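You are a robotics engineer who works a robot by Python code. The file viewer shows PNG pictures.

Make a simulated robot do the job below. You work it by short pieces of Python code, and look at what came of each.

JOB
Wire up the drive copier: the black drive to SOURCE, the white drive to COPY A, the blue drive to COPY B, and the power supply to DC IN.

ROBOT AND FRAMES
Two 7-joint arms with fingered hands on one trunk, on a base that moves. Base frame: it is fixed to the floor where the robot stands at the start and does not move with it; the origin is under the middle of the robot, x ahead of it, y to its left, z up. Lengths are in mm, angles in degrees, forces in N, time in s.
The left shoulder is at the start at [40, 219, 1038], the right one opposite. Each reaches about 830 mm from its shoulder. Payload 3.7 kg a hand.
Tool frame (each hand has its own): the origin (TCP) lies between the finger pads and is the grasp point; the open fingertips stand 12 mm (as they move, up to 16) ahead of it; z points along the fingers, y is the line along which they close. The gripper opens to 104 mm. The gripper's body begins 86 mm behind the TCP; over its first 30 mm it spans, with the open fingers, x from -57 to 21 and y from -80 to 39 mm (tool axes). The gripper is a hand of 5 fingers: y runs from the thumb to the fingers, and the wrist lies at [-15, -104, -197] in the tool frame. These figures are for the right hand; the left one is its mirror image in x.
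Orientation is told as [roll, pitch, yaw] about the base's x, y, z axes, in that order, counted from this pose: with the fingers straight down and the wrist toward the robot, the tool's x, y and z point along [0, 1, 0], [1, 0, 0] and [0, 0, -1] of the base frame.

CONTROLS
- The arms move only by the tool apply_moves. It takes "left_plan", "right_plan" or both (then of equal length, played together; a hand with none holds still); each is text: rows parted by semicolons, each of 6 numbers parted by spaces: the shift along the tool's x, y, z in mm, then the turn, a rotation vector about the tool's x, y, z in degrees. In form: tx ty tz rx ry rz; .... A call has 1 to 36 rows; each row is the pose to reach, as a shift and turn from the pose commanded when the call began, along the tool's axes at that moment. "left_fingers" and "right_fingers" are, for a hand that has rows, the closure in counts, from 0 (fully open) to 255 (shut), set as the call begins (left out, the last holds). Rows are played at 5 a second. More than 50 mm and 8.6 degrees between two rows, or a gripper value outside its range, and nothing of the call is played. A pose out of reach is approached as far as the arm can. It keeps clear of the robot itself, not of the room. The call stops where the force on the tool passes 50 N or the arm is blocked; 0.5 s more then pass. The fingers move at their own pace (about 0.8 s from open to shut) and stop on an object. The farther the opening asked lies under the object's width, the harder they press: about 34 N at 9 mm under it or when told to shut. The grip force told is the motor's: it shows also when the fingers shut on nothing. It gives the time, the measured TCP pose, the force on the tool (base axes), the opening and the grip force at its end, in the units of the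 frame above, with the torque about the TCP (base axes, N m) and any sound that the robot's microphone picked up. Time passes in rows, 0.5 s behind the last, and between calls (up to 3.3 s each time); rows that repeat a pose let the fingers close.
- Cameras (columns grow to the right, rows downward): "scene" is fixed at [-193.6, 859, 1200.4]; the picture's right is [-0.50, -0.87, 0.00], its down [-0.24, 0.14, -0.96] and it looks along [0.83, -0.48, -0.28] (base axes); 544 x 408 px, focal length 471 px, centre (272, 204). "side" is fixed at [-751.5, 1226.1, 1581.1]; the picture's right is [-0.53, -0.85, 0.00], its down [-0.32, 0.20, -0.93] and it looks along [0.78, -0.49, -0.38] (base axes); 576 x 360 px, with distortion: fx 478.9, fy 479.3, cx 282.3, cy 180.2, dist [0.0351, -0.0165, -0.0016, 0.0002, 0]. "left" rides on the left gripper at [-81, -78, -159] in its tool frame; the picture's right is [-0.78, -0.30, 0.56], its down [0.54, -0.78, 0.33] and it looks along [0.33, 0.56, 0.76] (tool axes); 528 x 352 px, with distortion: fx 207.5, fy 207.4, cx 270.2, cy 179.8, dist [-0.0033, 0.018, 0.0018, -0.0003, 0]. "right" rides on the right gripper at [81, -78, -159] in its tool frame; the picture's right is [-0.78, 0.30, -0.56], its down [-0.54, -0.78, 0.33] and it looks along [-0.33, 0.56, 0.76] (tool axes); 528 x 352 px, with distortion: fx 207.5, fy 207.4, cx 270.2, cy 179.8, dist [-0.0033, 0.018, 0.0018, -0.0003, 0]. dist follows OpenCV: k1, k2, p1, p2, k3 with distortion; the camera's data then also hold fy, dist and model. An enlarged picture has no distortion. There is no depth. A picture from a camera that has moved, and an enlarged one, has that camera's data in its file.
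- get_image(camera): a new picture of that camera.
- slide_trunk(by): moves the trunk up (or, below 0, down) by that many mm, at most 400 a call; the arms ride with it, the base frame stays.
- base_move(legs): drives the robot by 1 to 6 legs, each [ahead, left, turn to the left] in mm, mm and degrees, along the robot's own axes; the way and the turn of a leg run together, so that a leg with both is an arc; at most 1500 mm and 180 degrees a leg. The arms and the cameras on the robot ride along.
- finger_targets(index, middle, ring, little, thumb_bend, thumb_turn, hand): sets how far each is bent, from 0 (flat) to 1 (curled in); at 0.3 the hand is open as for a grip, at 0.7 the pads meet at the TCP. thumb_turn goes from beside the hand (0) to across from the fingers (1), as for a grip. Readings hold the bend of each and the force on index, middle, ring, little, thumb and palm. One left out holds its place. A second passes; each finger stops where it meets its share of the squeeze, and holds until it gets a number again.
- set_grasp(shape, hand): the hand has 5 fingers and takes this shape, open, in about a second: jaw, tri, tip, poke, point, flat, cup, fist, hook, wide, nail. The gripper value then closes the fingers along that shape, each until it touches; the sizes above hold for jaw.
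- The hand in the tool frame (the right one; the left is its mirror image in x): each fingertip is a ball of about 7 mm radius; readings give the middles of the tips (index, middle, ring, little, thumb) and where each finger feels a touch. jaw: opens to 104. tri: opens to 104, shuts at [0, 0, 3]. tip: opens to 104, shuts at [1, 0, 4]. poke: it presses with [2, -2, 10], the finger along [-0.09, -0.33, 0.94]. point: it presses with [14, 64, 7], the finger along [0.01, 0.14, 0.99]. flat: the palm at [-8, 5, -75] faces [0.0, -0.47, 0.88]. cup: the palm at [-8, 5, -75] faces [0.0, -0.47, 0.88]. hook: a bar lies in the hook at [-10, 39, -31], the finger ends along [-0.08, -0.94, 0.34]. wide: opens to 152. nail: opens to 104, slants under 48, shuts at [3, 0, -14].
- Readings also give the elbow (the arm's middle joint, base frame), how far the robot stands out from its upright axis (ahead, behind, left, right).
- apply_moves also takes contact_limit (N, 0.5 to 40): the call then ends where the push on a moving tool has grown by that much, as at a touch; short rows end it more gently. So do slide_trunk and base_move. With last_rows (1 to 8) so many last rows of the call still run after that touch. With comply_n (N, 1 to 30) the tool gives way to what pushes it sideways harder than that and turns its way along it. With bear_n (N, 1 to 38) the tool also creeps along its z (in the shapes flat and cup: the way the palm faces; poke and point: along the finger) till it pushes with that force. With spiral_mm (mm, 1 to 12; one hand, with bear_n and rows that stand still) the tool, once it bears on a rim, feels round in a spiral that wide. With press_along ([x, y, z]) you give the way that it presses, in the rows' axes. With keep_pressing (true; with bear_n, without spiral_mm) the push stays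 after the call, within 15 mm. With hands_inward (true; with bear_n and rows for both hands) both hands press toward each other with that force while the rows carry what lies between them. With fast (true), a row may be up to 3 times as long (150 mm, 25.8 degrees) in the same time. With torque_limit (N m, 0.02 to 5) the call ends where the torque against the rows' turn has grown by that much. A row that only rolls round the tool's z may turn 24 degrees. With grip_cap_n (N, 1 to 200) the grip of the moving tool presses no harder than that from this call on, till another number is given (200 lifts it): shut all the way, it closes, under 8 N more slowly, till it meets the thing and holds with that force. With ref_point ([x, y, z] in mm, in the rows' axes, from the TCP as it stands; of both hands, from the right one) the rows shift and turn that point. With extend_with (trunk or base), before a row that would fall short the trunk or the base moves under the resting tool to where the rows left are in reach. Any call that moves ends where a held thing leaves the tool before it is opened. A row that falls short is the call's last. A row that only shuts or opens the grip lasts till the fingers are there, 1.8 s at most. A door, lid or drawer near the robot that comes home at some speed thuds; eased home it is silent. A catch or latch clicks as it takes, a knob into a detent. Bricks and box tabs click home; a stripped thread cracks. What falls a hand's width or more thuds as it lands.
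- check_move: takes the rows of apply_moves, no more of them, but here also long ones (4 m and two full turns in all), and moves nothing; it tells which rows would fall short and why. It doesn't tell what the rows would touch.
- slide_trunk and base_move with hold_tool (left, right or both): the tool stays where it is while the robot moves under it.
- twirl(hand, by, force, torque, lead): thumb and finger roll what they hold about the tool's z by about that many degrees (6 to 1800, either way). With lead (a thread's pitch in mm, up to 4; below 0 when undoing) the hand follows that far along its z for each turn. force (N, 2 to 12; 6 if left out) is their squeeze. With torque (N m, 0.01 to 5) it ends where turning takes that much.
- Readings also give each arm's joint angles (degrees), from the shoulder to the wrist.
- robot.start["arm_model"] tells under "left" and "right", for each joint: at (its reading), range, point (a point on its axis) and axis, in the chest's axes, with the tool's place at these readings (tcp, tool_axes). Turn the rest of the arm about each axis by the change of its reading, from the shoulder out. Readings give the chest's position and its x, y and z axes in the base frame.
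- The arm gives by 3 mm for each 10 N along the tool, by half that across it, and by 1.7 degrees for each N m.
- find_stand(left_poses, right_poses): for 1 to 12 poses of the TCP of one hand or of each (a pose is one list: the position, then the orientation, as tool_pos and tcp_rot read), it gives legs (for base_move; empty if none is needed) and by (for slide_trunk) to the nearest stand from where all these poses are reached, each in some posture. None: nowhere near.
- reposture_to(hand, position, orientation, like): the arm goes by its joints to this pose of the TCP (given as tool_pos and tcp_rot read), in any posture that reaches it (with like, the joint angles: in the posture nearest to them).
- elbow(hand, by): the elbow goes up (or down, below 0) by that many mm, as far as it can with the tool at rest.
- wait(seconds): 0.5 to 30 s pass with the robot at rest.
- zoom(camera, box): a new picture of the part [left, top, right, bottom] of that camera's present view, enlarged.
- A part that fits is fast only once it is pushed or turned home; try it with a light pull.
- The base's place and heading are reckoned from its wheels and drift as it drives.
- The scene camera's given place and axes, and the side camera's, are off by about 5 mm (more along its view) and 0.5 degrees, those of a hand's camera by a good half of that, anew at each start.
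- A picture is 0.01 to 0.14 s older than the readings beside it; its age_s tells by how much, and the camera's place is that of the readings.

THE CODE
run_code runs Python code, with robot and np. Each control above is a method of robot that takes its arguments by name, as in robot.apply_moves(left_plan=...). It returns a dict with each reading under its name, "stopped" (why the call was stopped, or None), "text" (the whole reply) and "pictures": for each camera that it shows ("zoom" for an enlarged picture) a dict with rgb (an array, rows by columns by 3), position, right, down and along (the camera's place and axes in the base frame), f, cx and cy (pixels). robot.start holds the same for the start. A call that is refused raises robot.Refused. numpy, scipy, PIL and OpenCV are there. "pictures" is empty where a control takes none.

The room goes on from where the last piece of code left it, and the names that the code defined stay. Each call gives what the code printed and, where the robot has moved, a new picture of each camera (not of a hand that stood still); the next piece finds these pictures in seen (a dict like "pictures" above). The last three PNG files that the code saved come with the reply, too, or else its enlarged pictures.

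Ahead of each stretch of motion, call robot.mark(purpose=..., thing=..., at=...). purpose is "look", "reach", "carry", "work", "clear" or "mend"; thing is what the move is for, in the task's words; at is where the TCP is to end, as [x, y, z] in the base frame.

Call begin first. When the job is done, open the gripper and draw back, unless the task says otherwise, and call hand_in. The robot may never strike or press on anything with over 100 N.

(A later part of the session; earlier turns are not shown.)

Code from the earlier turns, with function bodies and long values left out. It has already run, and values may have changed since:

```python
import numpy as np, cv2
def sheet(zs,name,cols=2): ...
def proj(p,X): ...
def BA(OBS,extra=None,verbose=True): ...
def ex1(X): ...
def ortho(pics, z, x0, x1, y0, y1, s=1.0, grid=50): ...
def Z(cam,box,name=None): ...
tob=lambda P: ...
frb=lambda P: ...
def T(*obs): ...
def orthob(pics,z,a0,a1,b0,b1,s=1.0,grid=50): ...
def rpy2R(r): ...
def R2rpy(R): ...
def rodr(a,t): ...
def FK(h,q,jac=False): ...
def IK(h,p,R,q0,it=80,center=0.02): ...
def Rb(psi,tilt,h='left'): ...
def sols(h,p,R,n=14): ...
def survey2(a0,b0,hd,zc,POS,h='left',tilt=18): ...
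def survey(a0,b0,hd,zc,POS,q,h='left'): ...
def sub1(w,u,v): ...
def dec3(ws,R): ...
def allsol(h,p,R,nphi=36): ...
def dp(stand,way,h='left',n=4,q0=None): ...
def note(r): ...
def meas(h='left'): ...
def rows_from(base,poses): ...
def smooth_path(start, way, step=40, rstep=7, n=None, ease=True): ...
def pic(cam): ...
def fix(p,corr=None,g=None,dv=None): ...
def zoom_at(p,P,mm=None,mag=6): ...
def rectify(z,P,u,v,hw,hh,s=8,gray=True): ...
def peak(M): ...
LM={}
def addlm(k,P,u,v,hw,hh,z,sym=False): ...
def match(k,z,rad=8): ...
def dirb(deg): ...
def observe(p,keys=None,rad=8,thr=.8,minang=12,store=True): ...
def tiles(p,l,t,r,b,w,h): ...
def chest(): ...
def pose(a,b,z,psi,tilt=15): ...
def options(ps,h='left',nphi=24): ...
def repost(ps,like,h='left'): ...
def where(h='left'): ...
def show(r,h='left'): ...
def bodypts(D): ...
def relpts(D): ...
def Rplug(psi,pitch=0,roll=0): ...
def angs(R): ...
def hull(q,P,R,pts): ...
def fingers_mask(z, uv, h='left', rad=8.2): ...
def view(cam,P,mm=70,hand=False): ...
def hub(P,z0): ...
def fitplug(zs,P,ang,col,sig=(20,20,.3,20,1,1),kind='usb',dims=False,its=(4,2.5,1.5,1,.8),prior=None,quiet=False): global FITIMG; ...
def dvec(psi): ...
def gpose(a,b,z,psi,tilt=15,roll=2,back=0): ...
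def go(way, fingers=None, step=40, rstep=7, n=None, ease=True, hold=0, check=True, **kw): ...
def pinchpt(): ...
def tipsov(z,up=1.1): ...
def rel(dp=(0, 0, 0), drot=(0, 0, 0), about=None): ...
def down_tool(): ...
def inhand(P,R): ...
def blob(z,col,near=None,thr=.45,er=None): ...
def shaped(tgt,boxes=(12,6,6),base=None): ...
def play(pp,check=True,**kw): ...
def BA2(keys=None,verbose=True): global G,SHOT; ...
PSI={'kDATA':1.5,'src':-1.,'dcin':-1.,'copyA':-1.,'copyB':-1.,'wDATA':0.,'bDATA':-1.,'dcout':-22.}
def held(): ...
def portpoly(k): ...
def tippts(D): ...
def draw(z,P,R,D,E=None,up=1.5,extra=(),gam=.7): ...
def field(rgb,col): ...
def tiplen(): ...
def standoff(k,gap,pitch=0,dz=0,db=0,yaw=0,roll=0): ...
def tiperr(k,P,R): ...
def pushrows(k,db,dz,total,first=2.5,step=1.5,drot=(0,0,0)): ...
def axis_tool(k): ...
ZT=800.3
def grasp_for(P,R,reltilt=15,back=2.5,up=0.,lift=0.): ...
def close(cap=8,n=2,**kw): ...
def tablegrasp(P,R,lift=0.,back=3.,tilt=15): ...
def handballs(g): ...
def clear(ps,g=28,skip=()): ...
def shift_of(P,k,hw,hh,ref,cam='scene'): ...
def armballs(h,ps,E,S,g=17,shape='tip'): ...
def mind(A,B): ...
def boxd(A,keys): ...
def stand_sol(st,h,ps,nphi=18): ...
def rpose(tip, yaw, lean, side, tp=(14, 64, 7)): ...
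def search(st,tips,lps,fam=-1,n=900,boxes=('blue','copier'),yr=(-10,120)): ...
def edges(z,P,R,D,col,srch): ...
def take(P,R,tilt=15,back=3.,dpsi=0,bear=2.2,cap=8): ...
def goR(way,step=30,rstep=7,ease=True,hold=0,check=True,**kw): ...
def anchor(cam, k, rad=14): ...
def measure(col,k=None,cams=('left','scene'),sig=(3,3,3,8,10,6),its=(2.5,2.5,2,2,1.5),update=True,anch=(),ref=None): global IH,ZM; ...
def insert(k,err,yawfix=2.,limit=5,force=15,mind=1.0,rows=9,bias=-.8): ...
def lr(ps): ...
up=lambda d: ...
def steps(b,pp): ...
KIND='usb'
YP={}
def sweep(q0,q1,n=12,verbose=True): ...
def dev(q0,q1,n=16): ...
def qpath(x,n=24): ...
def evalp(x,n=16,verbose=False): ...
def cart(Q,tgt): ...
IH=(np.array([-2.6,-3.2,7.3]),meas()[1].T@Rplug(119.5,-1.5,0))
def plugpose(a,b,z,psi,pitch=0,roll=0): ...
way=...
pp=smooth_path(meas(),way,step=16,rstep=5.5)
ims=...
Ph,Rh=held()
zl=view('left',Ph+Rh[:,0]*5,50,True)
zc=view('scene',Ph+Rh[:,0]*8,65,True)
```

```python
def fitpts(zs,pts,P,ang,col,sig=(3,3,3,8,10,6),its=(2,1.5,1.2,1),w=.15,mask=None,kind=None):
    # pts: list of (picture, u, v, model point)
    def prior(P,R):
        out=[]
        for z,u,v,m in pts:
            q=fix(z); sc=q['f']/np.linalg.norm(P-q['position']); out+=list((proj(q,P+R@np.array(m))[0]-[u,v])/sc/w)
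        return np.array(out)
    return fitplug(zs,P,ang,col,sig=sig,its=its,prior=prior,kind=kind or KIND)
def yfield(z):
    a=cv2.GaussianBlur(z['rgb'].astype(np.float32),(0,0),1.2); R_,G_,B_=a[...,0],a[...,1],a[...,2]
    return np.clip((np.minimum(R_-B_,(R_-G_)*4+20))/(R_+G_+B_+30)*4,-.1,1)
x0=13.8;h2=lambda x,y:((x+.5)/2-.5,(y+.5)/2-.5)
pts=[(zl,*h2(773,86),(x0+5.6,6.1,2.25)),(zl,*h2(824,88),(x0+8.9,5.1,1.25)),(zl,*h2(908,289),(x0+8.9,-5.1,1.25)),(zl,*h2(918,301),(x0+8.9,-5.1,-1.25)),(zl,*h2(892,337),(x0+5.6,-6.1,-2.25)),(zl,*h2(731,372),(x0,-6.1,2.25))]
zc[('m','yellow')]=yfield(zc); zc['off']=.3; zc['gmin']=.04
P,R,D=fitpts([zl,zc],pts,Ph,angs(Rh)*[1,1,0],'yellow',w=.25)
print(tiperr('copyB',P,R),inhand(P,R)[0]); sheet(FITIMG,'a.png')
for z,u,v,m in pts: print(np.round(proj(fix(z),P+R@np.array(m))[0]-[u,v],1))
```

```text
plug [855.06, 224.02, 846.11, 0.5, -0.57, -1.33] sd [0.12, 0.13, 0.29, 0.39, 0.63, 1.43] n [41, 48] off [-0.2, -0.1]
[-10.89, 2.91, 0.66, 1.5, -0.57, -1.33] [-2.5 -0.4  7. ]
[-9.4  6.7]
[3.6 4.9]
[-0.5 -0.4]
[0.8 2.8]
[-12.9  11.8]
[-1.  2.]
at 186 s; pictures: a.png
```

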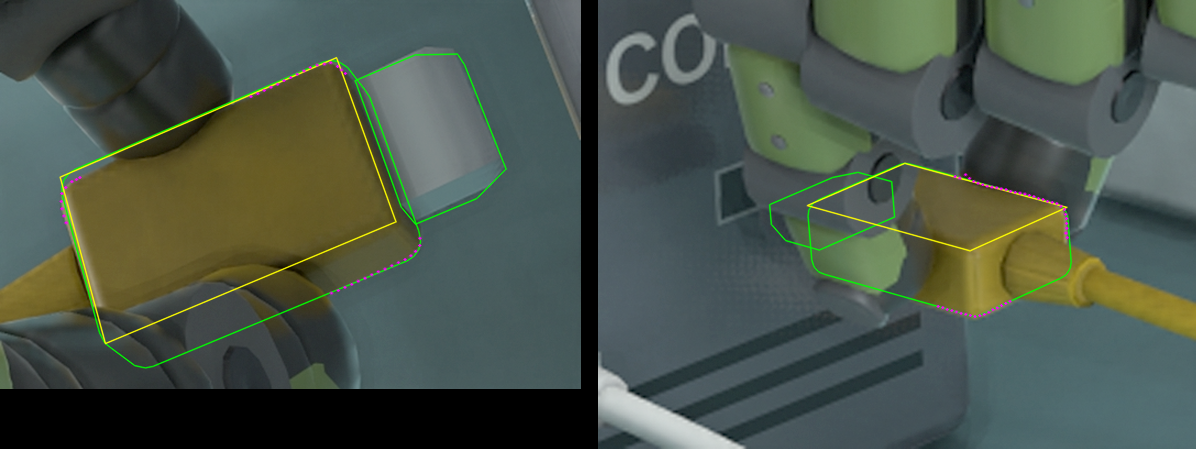

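```python
IH=inhand(P,R)
ok=insert('copyB',[-10.9,3.15,.7,1.6,-.5,-1.0],yawfix=1.5,force=14,bias=-.3); print(ok,pinchpt())
Ph,Rh=held(); sheet([view('left',Ph+Rh[:,0]*5,60),view('scene',Ph,70)],'a.png')
```

```text
t 188.4 stopped stopped in row 9 (left hand): the force on the tool changed by as much as was asked; the commanded pose now lies on the row's line, as far along as the tool got | a b z psi tilt roll [864.2 221.4 851.3   2.   14.4   1.3] F [-1.7  1.1  0.4] T [0.01, -0.02, 0.02]
  gap 7.5 grip 24.0 [24.1, 0.0, 0.0, 0.0, 22.8, 0.0] tips [-0.2, 10.1, 3.5] [0.9, -15.1, 2.8] q [88.6, 25.0, -123.1, 66.9, -115.3, 78.4, -32.5] elbow [ 587.8  244.1 1185.5]
  >> ["left joints allow a turn about the tool's z of: [140.0, -50.0]", "stopped in row 9 (left hand): the force on the tool changed by as much as was asked; the commanded pose now lies on the row's line, as far along as the tool got"]
by travel: depth 2.4 left 0.5 up -0.0
t 190.6 stopped None | a b z psi tilt roll [872.2 221.1 851.2   2.3  14.1   1.5] F [-8.2  2.9  1.5] T [0.01, 0.05, 0.02]
  gap 7.1 grip 29.9 [29.1, 0.0, 0.0, 0.1, 27.1, 0.0] tips [-0.8, 10.8, 4.1] [1.1, -13.5, 2.9] q [87.8, 23.4, -122.6, 63.1, -114.4, 78.1, -34.7] elbow [ 590.6  237.6 1178.1]
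  >> ["left joints allow a turn about the tool's z of: [150.0, -40.0]", 'heard: snap']
depth by travel 10.4
True (array([873.6, 232. , 847.7]), array([872.4, 207.6, 847.8]))
at 191 s; pictures: scene, left, side, a.png
```

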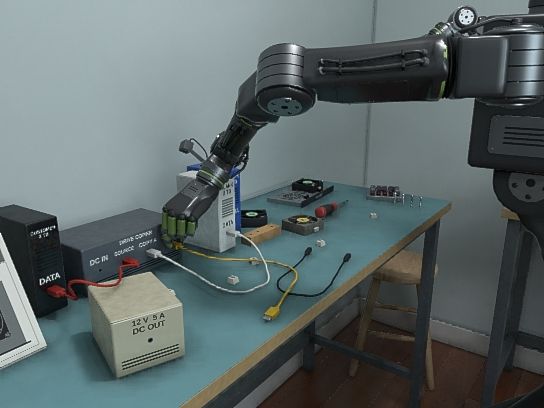

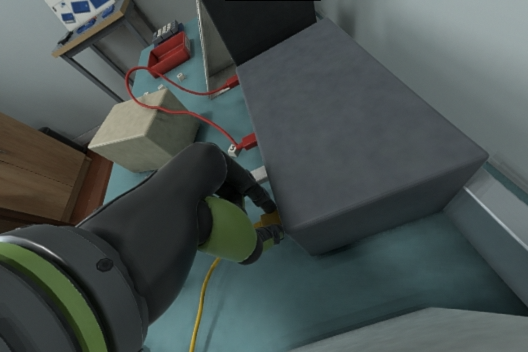

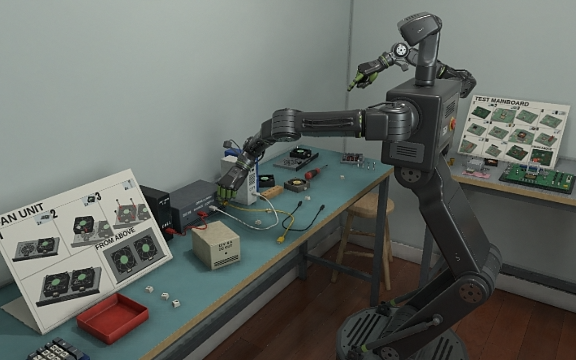

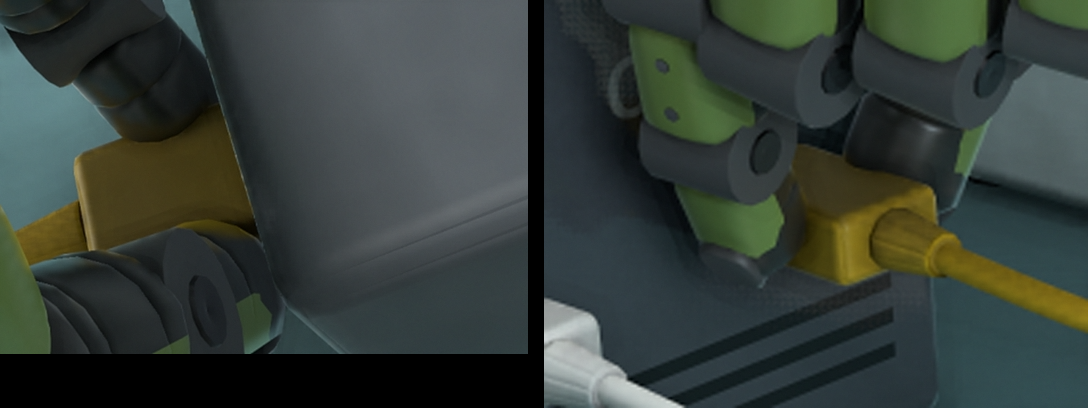

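```python
P2,R2=YP['Y2']; zs=[view('scene',P2,80),view('side',P2,80)]; zs[1]['sg']=1
Ps,Rs,D=fitplug(zs,P2,[102,-2,0],'yellow',sig=(20,20,.1,20,1,1),its=(5,4,2.5,1.5,1,.8)); print(tob(P2))
if np.linalg.norm(Ps-P2)>3: P2,R2=Ps+frb([-.6,-1.2,0]),Rs
Rr=Rplug(angs(R2)[0])
robot.mark(purpose='clear',thing='the yellow plug in COPY B',at=[float(v) for v in frb([845,224,890])])
r=play([rel((-2,0,0)),rel((-4,0,0)),rel((-6,0,0)),rel((-8,0,2))],left_fingers=186,check=False)
robot.mark(purpose='reach',thing='the yellow lead\'s plug for the blue drive',at=[float(v) for v in tablegrasp(P2,Rr,tilt=12,back=3.5)[0]])
way=[rel((-8,1,22)),pose(810,232,915,12,13),pose(700,255,920,60,12),tablegrasp(P2,Rr,lift=60,tilt=12,back=3.5),tablegrasp(P2,Rr,lift=15,tilt=12,back=3.5)]
print([clear(w,31) for w in way])
r=go(way,step=34,hold=1)
zs=[view('left',P2,60,True),view('scene',P2,70,True)]; zs[1]['off']=1.5
for z in zs: z[('m','yellow')]=yfield(z)
P2n,R2n,D=fitplug(zs,P2,[angs(R2)[0],-1.5,0],'yellow',sig=(20,20,.5,20,1,1),its=(3,2.5,1.5,1,.8)); sheet(FITIMG,'a.png'); print(pinchpt())
```

```text
plug [586.38, 278.96, 805.1, 102.37, -2.3, -0.15] sd [0.17, 0.3, 0.1, 0.53, 0.7, 0.89] n [93, 89] off [0.3, 0.1]
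[585.6 277.9 805.1]
t 191.8 stopped None | a b z psi tilt roll [867.  220.8 855.2   2.   14.4   1.4] F [0.2 0.8 0.6] T [-0.03, 0.03, -0.02]
  gap 31.5 grip 0.0 [0.1, 0.0, 0.1, 0.1, 0.0, 0.1] tips [-0.7, 22.4, 3.5] [0.2, -22.8, 3.0] q [88.7, 24.7, -122.8, 66.3, -115.1, 78.5, -33.0] elbow [ 590.1  244.1 1185.3]
  >> ["left joints allow a turn about the tool's z of: [140.0, -50.0]"]
[{}, {}, {}, {}, {}]
t 196.1 stopped None | a b z psi tilt roll [583.4 272.4 825.8 101.9  12.    0.5] F [ 0.3 -0.3  0.3] T [0.0, -0.02, 0.01]
  gap 30.6 grip 0.1 [0.0, 0.0, 0.1, 0.0, 0.0, 0.1] tips [-0.7, 22.4, 3.5] [0.2, -22.8, 3.0] q [81.9, 54.4, -115.1, 89.8, -75.8, 92.8, 46.2] elbow [ 485.   368.7 1169. ]
  >> ["left joints allow a turn about the tool's z of: [160.0, -120.0]"]
plug [586.26, 278.29, 804.8, 101.8, -1.0, 0.15] sd [0.17, 0.17, 0.44, 0.25, 0.45, 0.82] n [76, 92] off [-0.5, 0.0]
(array([561.1, 269.1, 822.7]), array([605.6, 277.5, 822.6]))
at 196 s; pictures: scene, left, side, a.png
```

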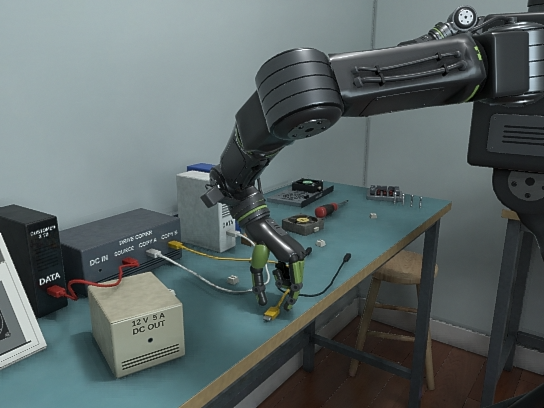

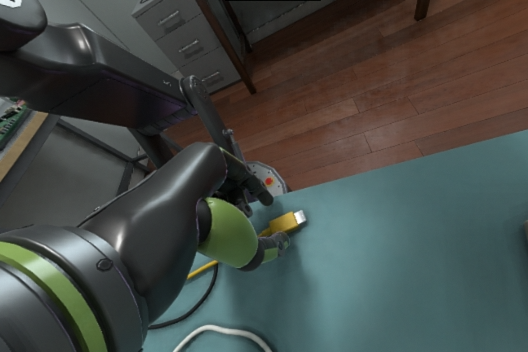

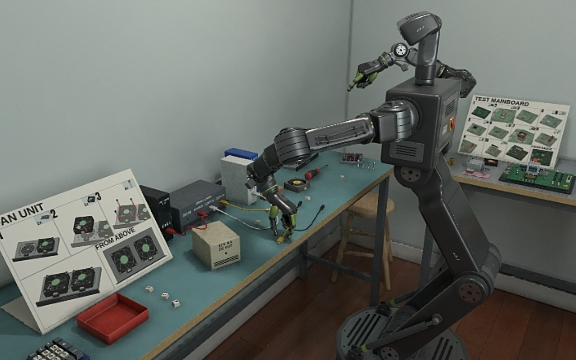

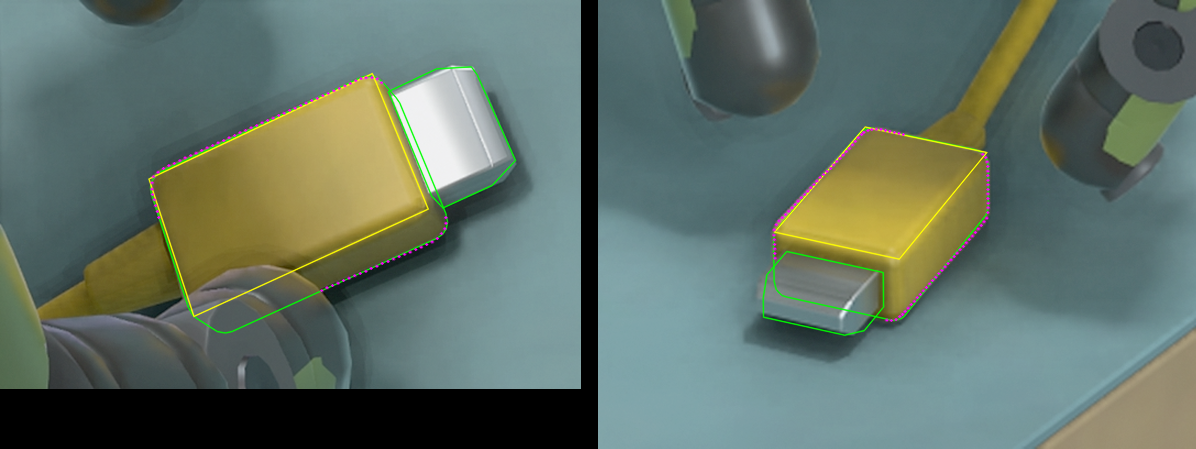

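```python
_field0=field
def field(rgb,col):
    return yfield({'rgb':rgb}) if col=='yellow' else _field0(rgb,col)
def take2(P,R,tilt=12,back=3.5,bear=3,cap=8,lift=1.5):
    Rr=Rplug(angs(R)[0])
    r=go([tablegrasp(P,Rr,lift=7,tilt=tilt,back=back),tablegrasp(P,Rr,lift=lift,tilt=tilt,back=back)],step=5,ease=False,contact_limit=4); print(pinchpt())
    if pinchpt()[1][2]>ZT+13.5: print('stopped high'); return r
    r=play([meas()]*3,check=False,bear_n=bear,press_along=down_tool()); print(pinchpt())
    return close(cap,3,bear_n=bear,press_along=down_tool())
P2,R2=P2n,R2n
r=take2(P2,R2)
IH=inhand(P2,R2); print(IH[0])
P,R=measure('yellow',cams=('left','scene'),sig=(3,3,.5,6,2,2))
```

```text
t 197.2 stopped None | a b z psi tilt roll [585.9 272.9 812.  101.9  12.    0.5] F [-0.2  0.1  0.1] T [-0.02, -0.01, 0.01]
  gap 30.6 grip 0.0 [0.0, 0.0, 0.1, 0.0, 0.2, 0.1] tips [-0.7, 22.4, 3.5] [0.2, -22.8, 3.0] q [80.4, 53.1, -115.1, 87.6, -76.1, 91.7, 45.2] elbow [ 486.5  365.6 1163.9]
  >> ["left joints allow a turn about the tool's z of: [150.0, -120.0]"]
(array([563.7, 269.7, 808.9]), array([608.1, 278. , 808.8]))
t 198.2 stopped None | a b z psi tilt roll [586.2 272.9 811.8 102.   12.    0.4] F [ 0.5 -0.2  2.5] T [-0.0, -0.09, 0.0]
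  gap 30.6 grip 0.0 [0.1, 0.0, 0.0, 0.0, 2.7, 0.1] tips [-0.7, 22.4, 3.5] [-0.2, -22.4, 3.7] q [80.3, 53.1, -115.1, 87.6, -76.2, 91.5, 45.3] elbow [ 486.5  365.6 1163.9]
  >> ["left joints allow a turn about the tool's z of: [150.0, -120.0]"]
(array([564. , 269.6, 808.7]), array([607.9, 278.5, 808.1]))
t 200.3 stopped None | a b z psi tilt roll [586.4 272.7 811.7 101.8  12.    0.3] F [1.7 0.8 1.9] T [0.04, -0.07, 0.01]
  gap 12.5 grip 7.7 [6.9, 0.0, 0.0, 0.0, 9.6, 0.0] tips [-0.2, 12.7, 3.9] [-1.0, -14.8, 3.4] q [80.3, 53.1, -115.1, 87.6, -76.2, 91.5, 45.3] elbow [ 486.5  365.6 1163.9]
  >> ["left joints allow a turn about the tool's z of: [150.0, -120.0]"]
(array([573.7, 271.1, 808. ]), array([600.5, 277.4, 808.5])) ['left_touch: [[-1.0, 6.8, 3.9], -, -, -, [1.0, -12.1, 4.6]]']
[-3.9 -1.1  7.9]
plug [585.68, 279.28, 805.65, 102.81, -0.89, -0.81] sd [0.13, 0.14, 0.31, 0.28, 0.52, 1.42] n [51, 58] off [-1.3, -0.0]
inhand [-5.2 -0.7  7.3] was [-3.9 -1.1  7.9] turned [ 1.   0.1 -1. ]
at 200 s; pictures: scene, left, side, a.png
```

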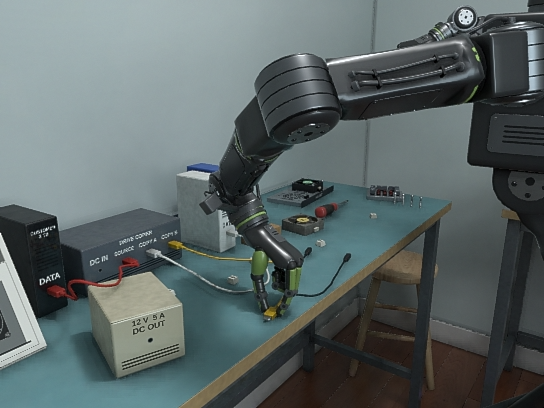

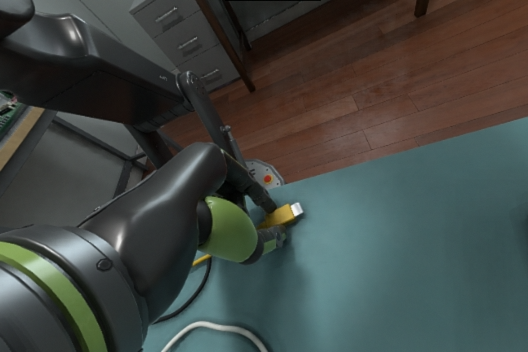

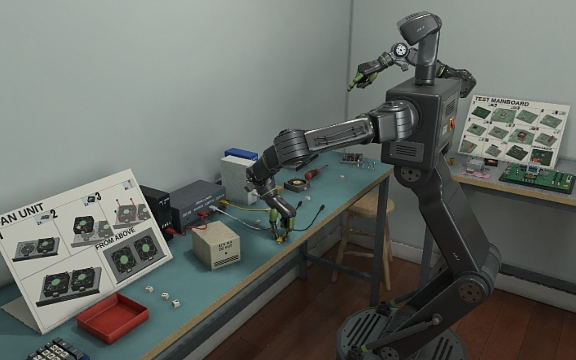

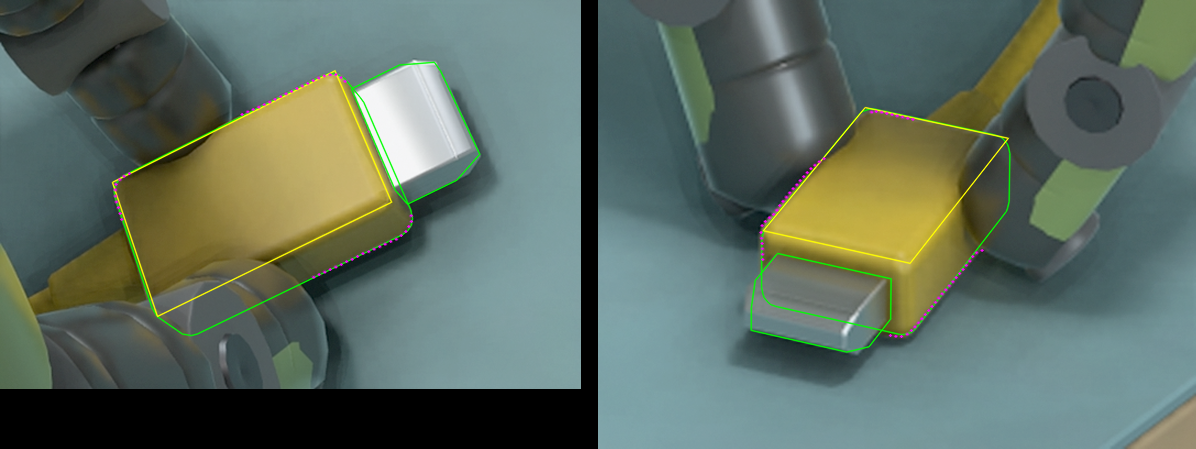

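```python
way=[plugpose(590,272,835,102),plugpose(610,235,905,92),plugpose(660,165,965,62),plugpose(715,85,960,25),plugpose(765,25,900,3),plugpose(775,17,878,-1)]
for w in way+[standoff('bDATA',11),standoff('bDATA',-11)]: print(np.round(tob(w[0])),clear(w,12))
pp=[rel((0,0,0)),rel((0,0,1))]+smooth_path(rel((0,0,1)),way,step=20,rstep=5.5); print(len(pp)); print(robot.check_move(left_plan=rows_from(meas(),pp))['text'])
print(robot.check_move(left_plan=rows_from(meas(),pp+[standoff('bDATA',11),standoff('bDATA',-14)]))['text'])
```

```text
[591. 265. 841.] {}
[610. 228. 911.] {}
[656. 159. 971.] {}
[709.  83. 966.] {}
[758.  25. 906.] {}
[768.  18. 884.] {}
[844.  17. 851.] {'index-white': 10.6, 'curled-white': 10.4, 'palm-white': 14.3}
[866.  16. 851.] {'index-blue': 9.4, 'index-white': 11.0, 'curled-white': 9.1, 'thumb-blue': 9.2, 'palm-white': 11.7}
28
every row is in reach
left fingertips at the last pose, as now bent (base frame): [[695.0, 337.0, 881.0], [679.0, 314.0, 936.0], [664.0, 304.0, 942.0], [653.0, 299.0, 944.0], [704.0, 312.0, 882.0]]
every row is in reach
left fingertips at the last pose, as now bent (base frame): [[787.0, 376.0, 849.0], [772.0, 353.0, 904.0], [756.0, 344.0, 909.0], [746.0, 338.0, 911.0], [797.0, 351.0, 849.0]]
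at 200 s; pictures: scene, side
```

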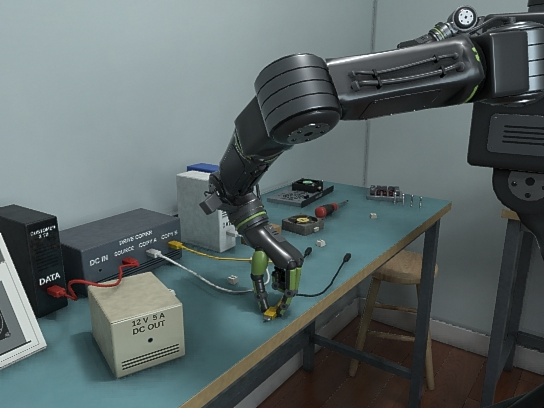

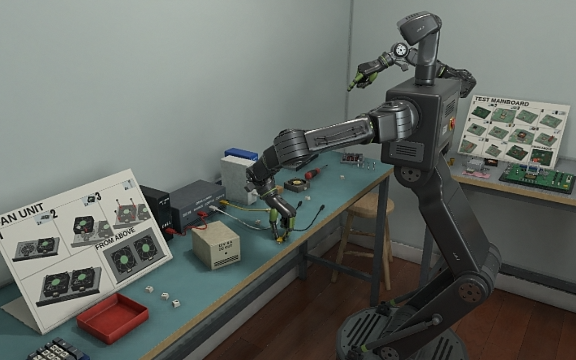

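```python
robot.mark(purpose='carry',thing='the yellow lead\'s plug to the blue drive',at=[float(v) for v in standoff('bDATA',10)[0]])
r=play(pp+[pp[-1]],check=False,left_fingers=255,grip_cap_n=24); print(pinchpt())
o=anchor('left','bDATA'); 
zp=view('left',LM['bDATA']['P'],50)
sheet([draw(zp,None,None,None,up=1.5,extra=[portpoly('bDATA')],gam=.7)],'b.png',1)
P,R=measure('yellow',cams=('left','scene','side'))
```

```text
t 206.7 stopped None | a b z psi tilt roll [769.4  16.7 884.7  -2.1  12.7   1. ] F [ 0.3 -0.6  0.2] T [0.01, -0.02, -0.02]
  gap 12.4 grip 10.8 [10.7, 0.0, 0.1, 0.0, 10.7, 0.0] tips [-0.2, 12.7, 3.9] [-1.0, -14.8, 3.4] q [95.0, 7.7, -121.3, 86.9, -103.9, 93.9, -9.4] elbow [ 612.8  151.8 1216.6]
  >> ["left joints allow a turn about the tool's z of: [150.0, -210.0]"]
(array([770.9,  29.5, 881.2]), array([770.6,   1.9, 881.3]))
left port match 0.92 [-0.8  0.4] shift [ 0.2 -0.5 -0.1]
plug [776.08, 18.54, 878.56, -1.67, -0.52, -2.0] sd [0.13, 0.17, 0.34, 0.33, 0.51, 1.17] n [52, 65, 61] off [0.3, -0.1, 0.7, 0.2]
inhand [-5.1  1.9  7.5] was [-5.2 -0.7  7.3] turned [-0.6 -0.3 -1.9]
at 207 s; pictures: scene, left, side, b.png, a.png
```

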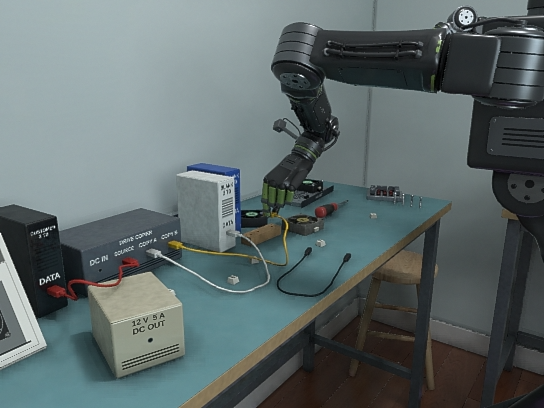

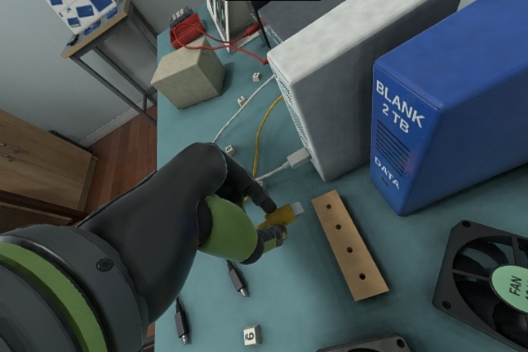

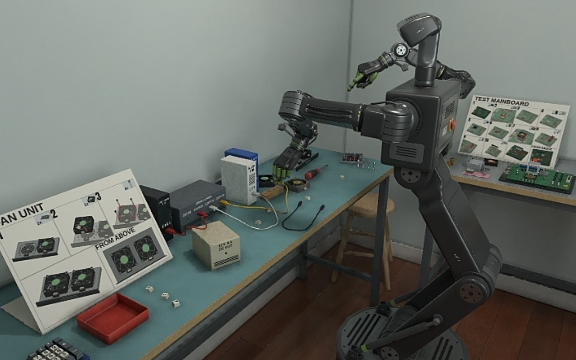

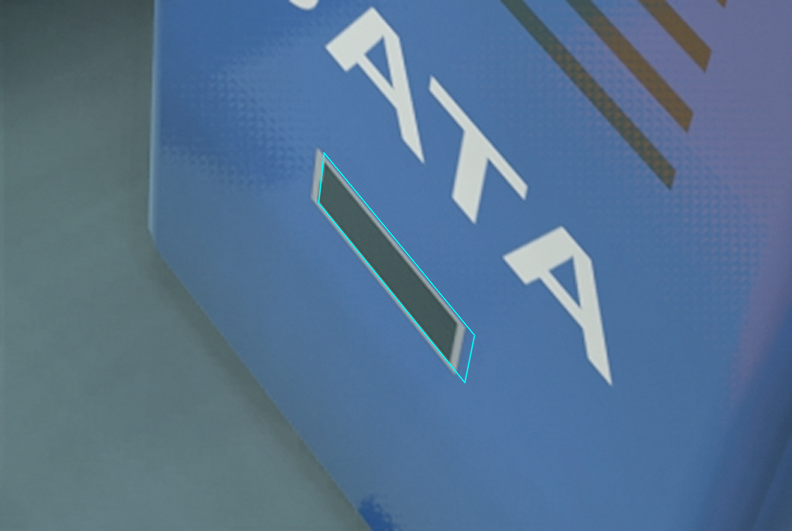

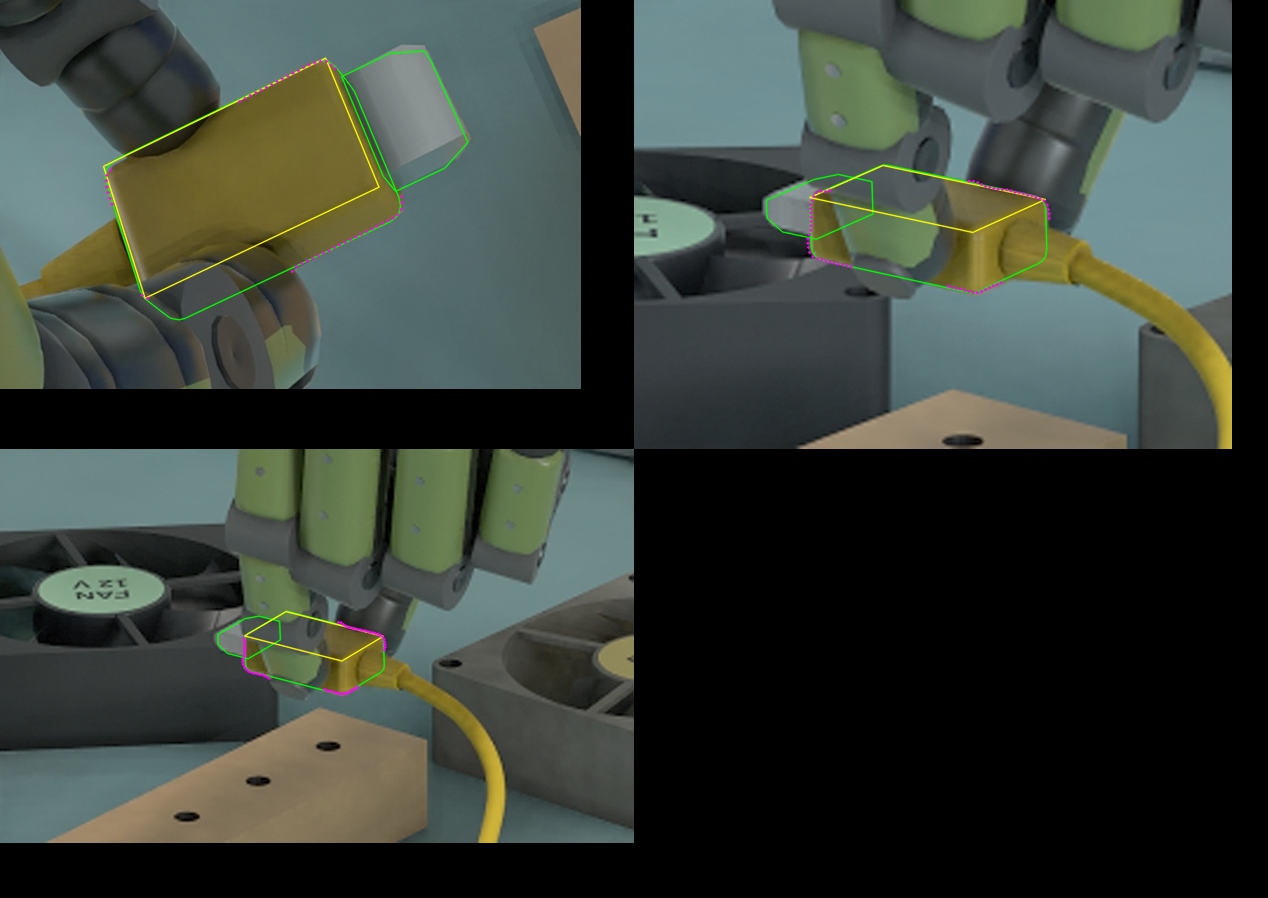

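```python
kw=dict(db=.4,yaw=1.0,roll=-1.2)
way=[standoff('bDATA',40,dz=8,**kw),standoff('bDATA',10,**kw)]
print([clear(w,12) for w in way])
r=go(way,step=13,hold=1,contact_limit=None) if False else go(way,step=13,hold=1)
P,R=measure('yellow','bDATA',cams=('left','scene','side'))
```

```text
[{}, {'index-white': 14.7, 'curled-white': 13.9}]
t 208.8 stopped None | a b z psi tilt roll [845.1  13.8 852.1  -0.6  13.4   1.9] F [-0.3 -0.3  0.3] T [-0.02, 0.03, -0.01]
  gap 13.2 grip 10.4 [10.6, 0.1, 0.0, 0.0, 10.5, 0.0] tips [-1.9, 10.2, 3.7] [0.0, -14.8, 3.9] q [85.9, 0.2, -119.4, 59.6, -109.0, 90.5, -23.7] elbow [ 618.1  112.3 1169.6]
  >> ["left joints allow a turn about the tool's z of: [150.0, -40.0]"]
plug [851.41, 14.52, 844.93, -0.12, 0.22, -0.66] sd [0.31, 0.18, 0.36, 0.73, 1.19, 2.04] n [48, 65, 61] off [0.2, -0.1, 0.4, 0.1]
inhand [-4.5  0.6  8.5] was [-5.1  1.9  7.5] turned [0.1 0.  0.5]
tip vs port (ahead,left,up,yaw,pitch,roll) [-9.92, -1.16, -0.29, 0.88, 0.22, -0.66]
at 209 s; pictures: scene, left, side, a.png
```

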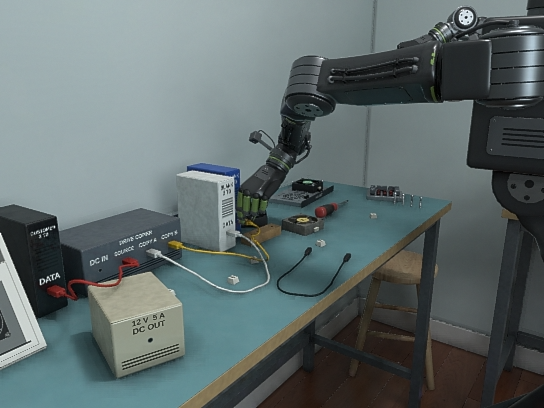

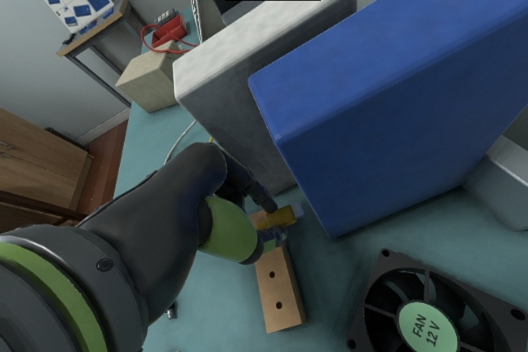

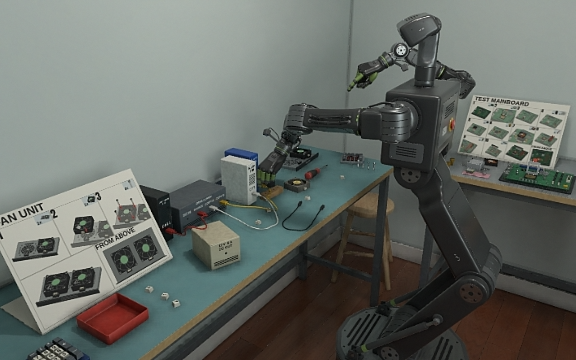

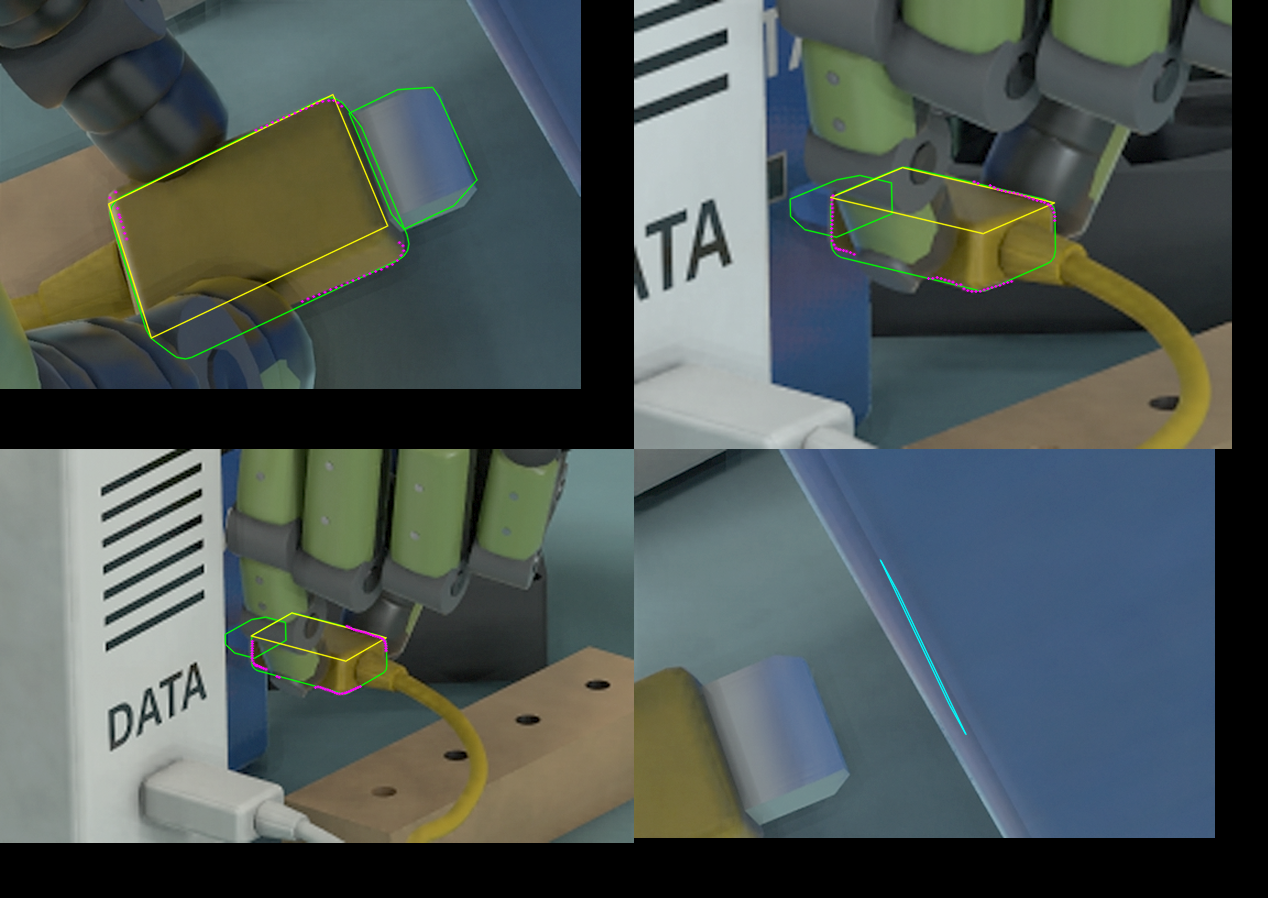

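```python
ok=insert('bDATA',[-9.8,-1.9,-.3,.3,0,0],yawfix=1.0,force=14,bias=-.2,limit=4); print(ok,pinchpt())
Ph,Rh=held(); sheet([view('left',Ph+Rh[:,0]*5,60),view('scene',Ph,70)],'a.png')
```

```text
t 211.0 stopped stopped in row 9 (left hand): the force on the tool changed by as much as was asked; the commanded pose now lies on the row's line, as far along as the tool got | a b z psi tilt roll [855.5  16.5 852.3   0.2  13.3   1.9] F [-0.  -0.8 -0.8] T [-0.01, -0.01, -0.03]
  gap 11.4 grip 18.8 [17.7, 0.0, 0.1, 0.0, 18.4, 0.0] tips [-2.4, 12.0, 3.3] [-0.3, -14.2, 3.3] q [84.7, -1.4, -118.8, 54.2, -109.2, 90.1, -26.5] elbow [ 612.8  101.1 1163.6]
  >> ["left joints allow a turn about the tool's z of: [150.0, -30.0]", "stopped in row 9 (left hand): the force on the tool changed by as much as was asked; the commanded pose now lies on the row's line, as far along as the tool got"]
by travel: depth 0.5 left 1.4 up -0.2
NOT ENTERED
False (array([858.5,  28.6, 850. ]), array([856.6,   2.4, 848.7]))
at 211 s; pictures: scene, left, side, a.png
```

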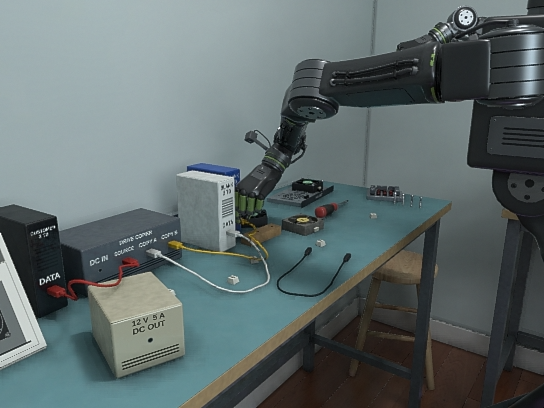

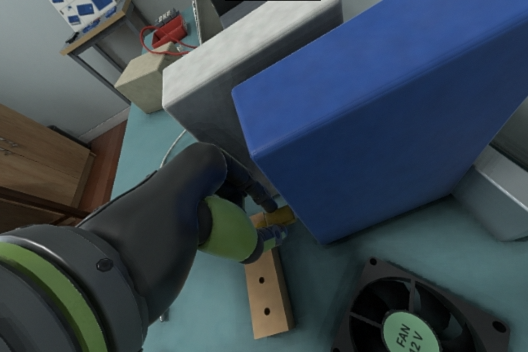

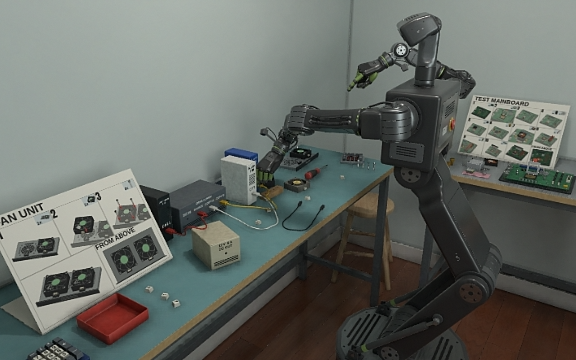

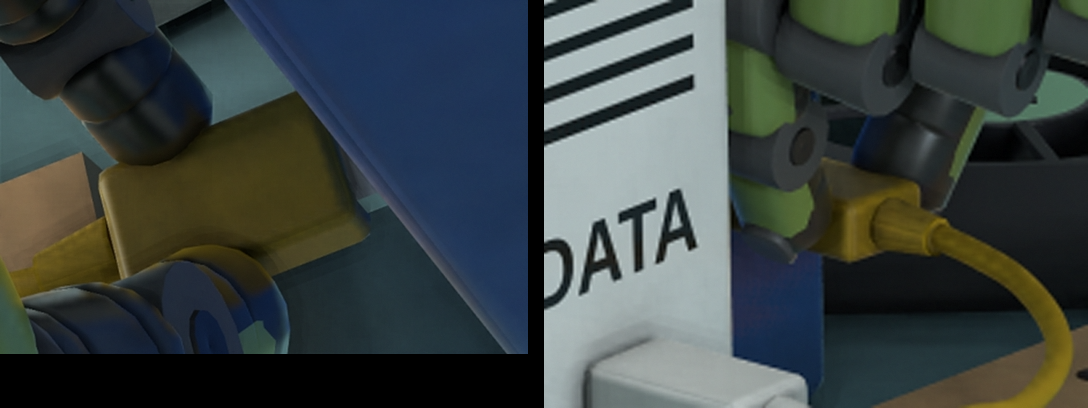

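```python
IHprev=IH
P,R=measure('yellow','bDATA',cams=('left','scene','side'),sig=(3,3,3,6,6,3))
print(observe(pic('left'),['h1','h4','fanU'],store=False))
```

```text
plug [861.81, 16.0, 844.79, -0.15, -0.08, 0.35] sd [0.17, 0.18, 0.36, 0.42, 0.6, 1.3] n [42, 43, 40] off [-0.7, -0.2, -0.7, 0.2]
inhand [-4.4 -0.8  8.7] was [-4.5  0.6  8.5] turned [-0.8 -0.2  1. ]
tip vs port (ahead,left,up,yaw,pitch,roll) [0.45, 0.49, -0.55, 0.85, -0.08, 0.35]
{'h1': (0.37, np.float64(5.4), np.float64(-5.6)), 'h4': (0.95, np.float64(0.4), np.float64(1.3))}
at 211 s; pictures: a.png
```

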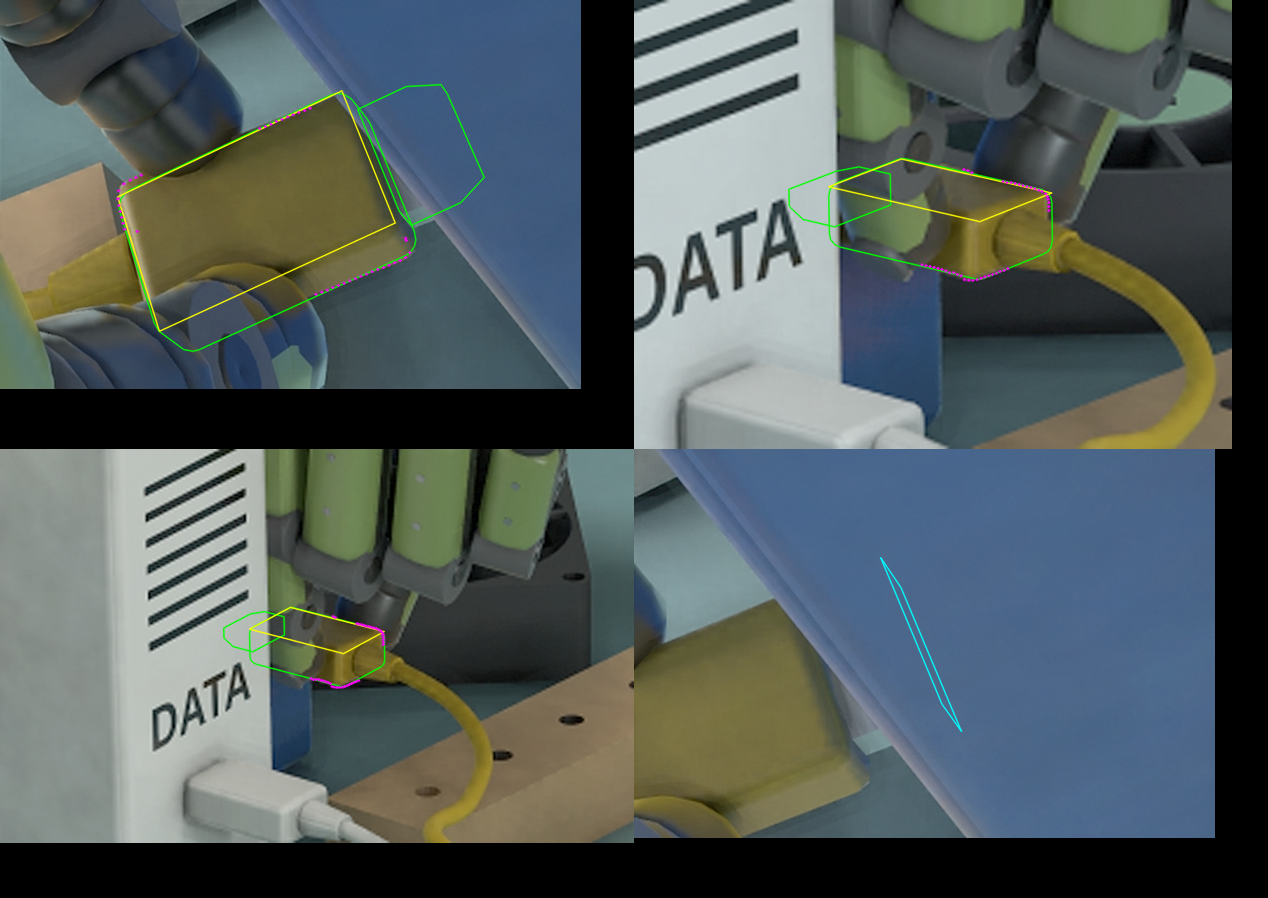

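```python
p0=meas()[0]
r=play([rel((0,-.3,.4))]*9,check=False,bear_n=13,press_along=axis_tool('bDATA'),grip_cap_n=30,left_fingers=255); print(tob(meas()[0]-p0),pinchpt())
P,R=measure('yellow','bDATA',cams=('left','scene','side'),sig=(3,3,3,6,6,3))
```

```text
t 213.3 stopped None | a b z psi tilt roll [863.7  14.1 851.5   0.2  13.    2.2] F [-8.2 -0.7  1.1] T [0.0, 0.0, 0.02]
  gap 10.1 grip 30.1 [28.1, 0.0, 0.1, 0.0, 28.4, 0.0] tips [-1.5, 12.4, 3.9] [0.1, -13.7, 2.3] q [83.8, -3.2, -118.7, 49.2, -108.9, 89.5, -29.6] elbow [ 613.7   90.7 1160.6]
  >> ["left joints allow a turn about the tool's z of: [150.0, -20.0]", 'heard: snap']
[ 8.2 -2.4 -0.8] (array([866. ,  26.7, 848.5]), array([864.2,   0.5, 848.7]))
plug [869.94, 16.18, 846.32, -1.35, 5.55, 0.92] sd [0.18, 0.3, 0.38, 1.26, 0.88, 1.45] n [12, 39, 37] off [0.1, -0.1, 0.7, 0.3]
inhand [-4.9  1.8  6.5] was [-4.4 -0.8  8.7] turned [-1.2  5.9  0.3]
tip vs port (ahead,left,up,yaw,pitch,roll) [8.47, 0.34, 3.21, -0.35, 5.55, 0.92]
at 214 s; pictures: scene, left, side, a.png
```

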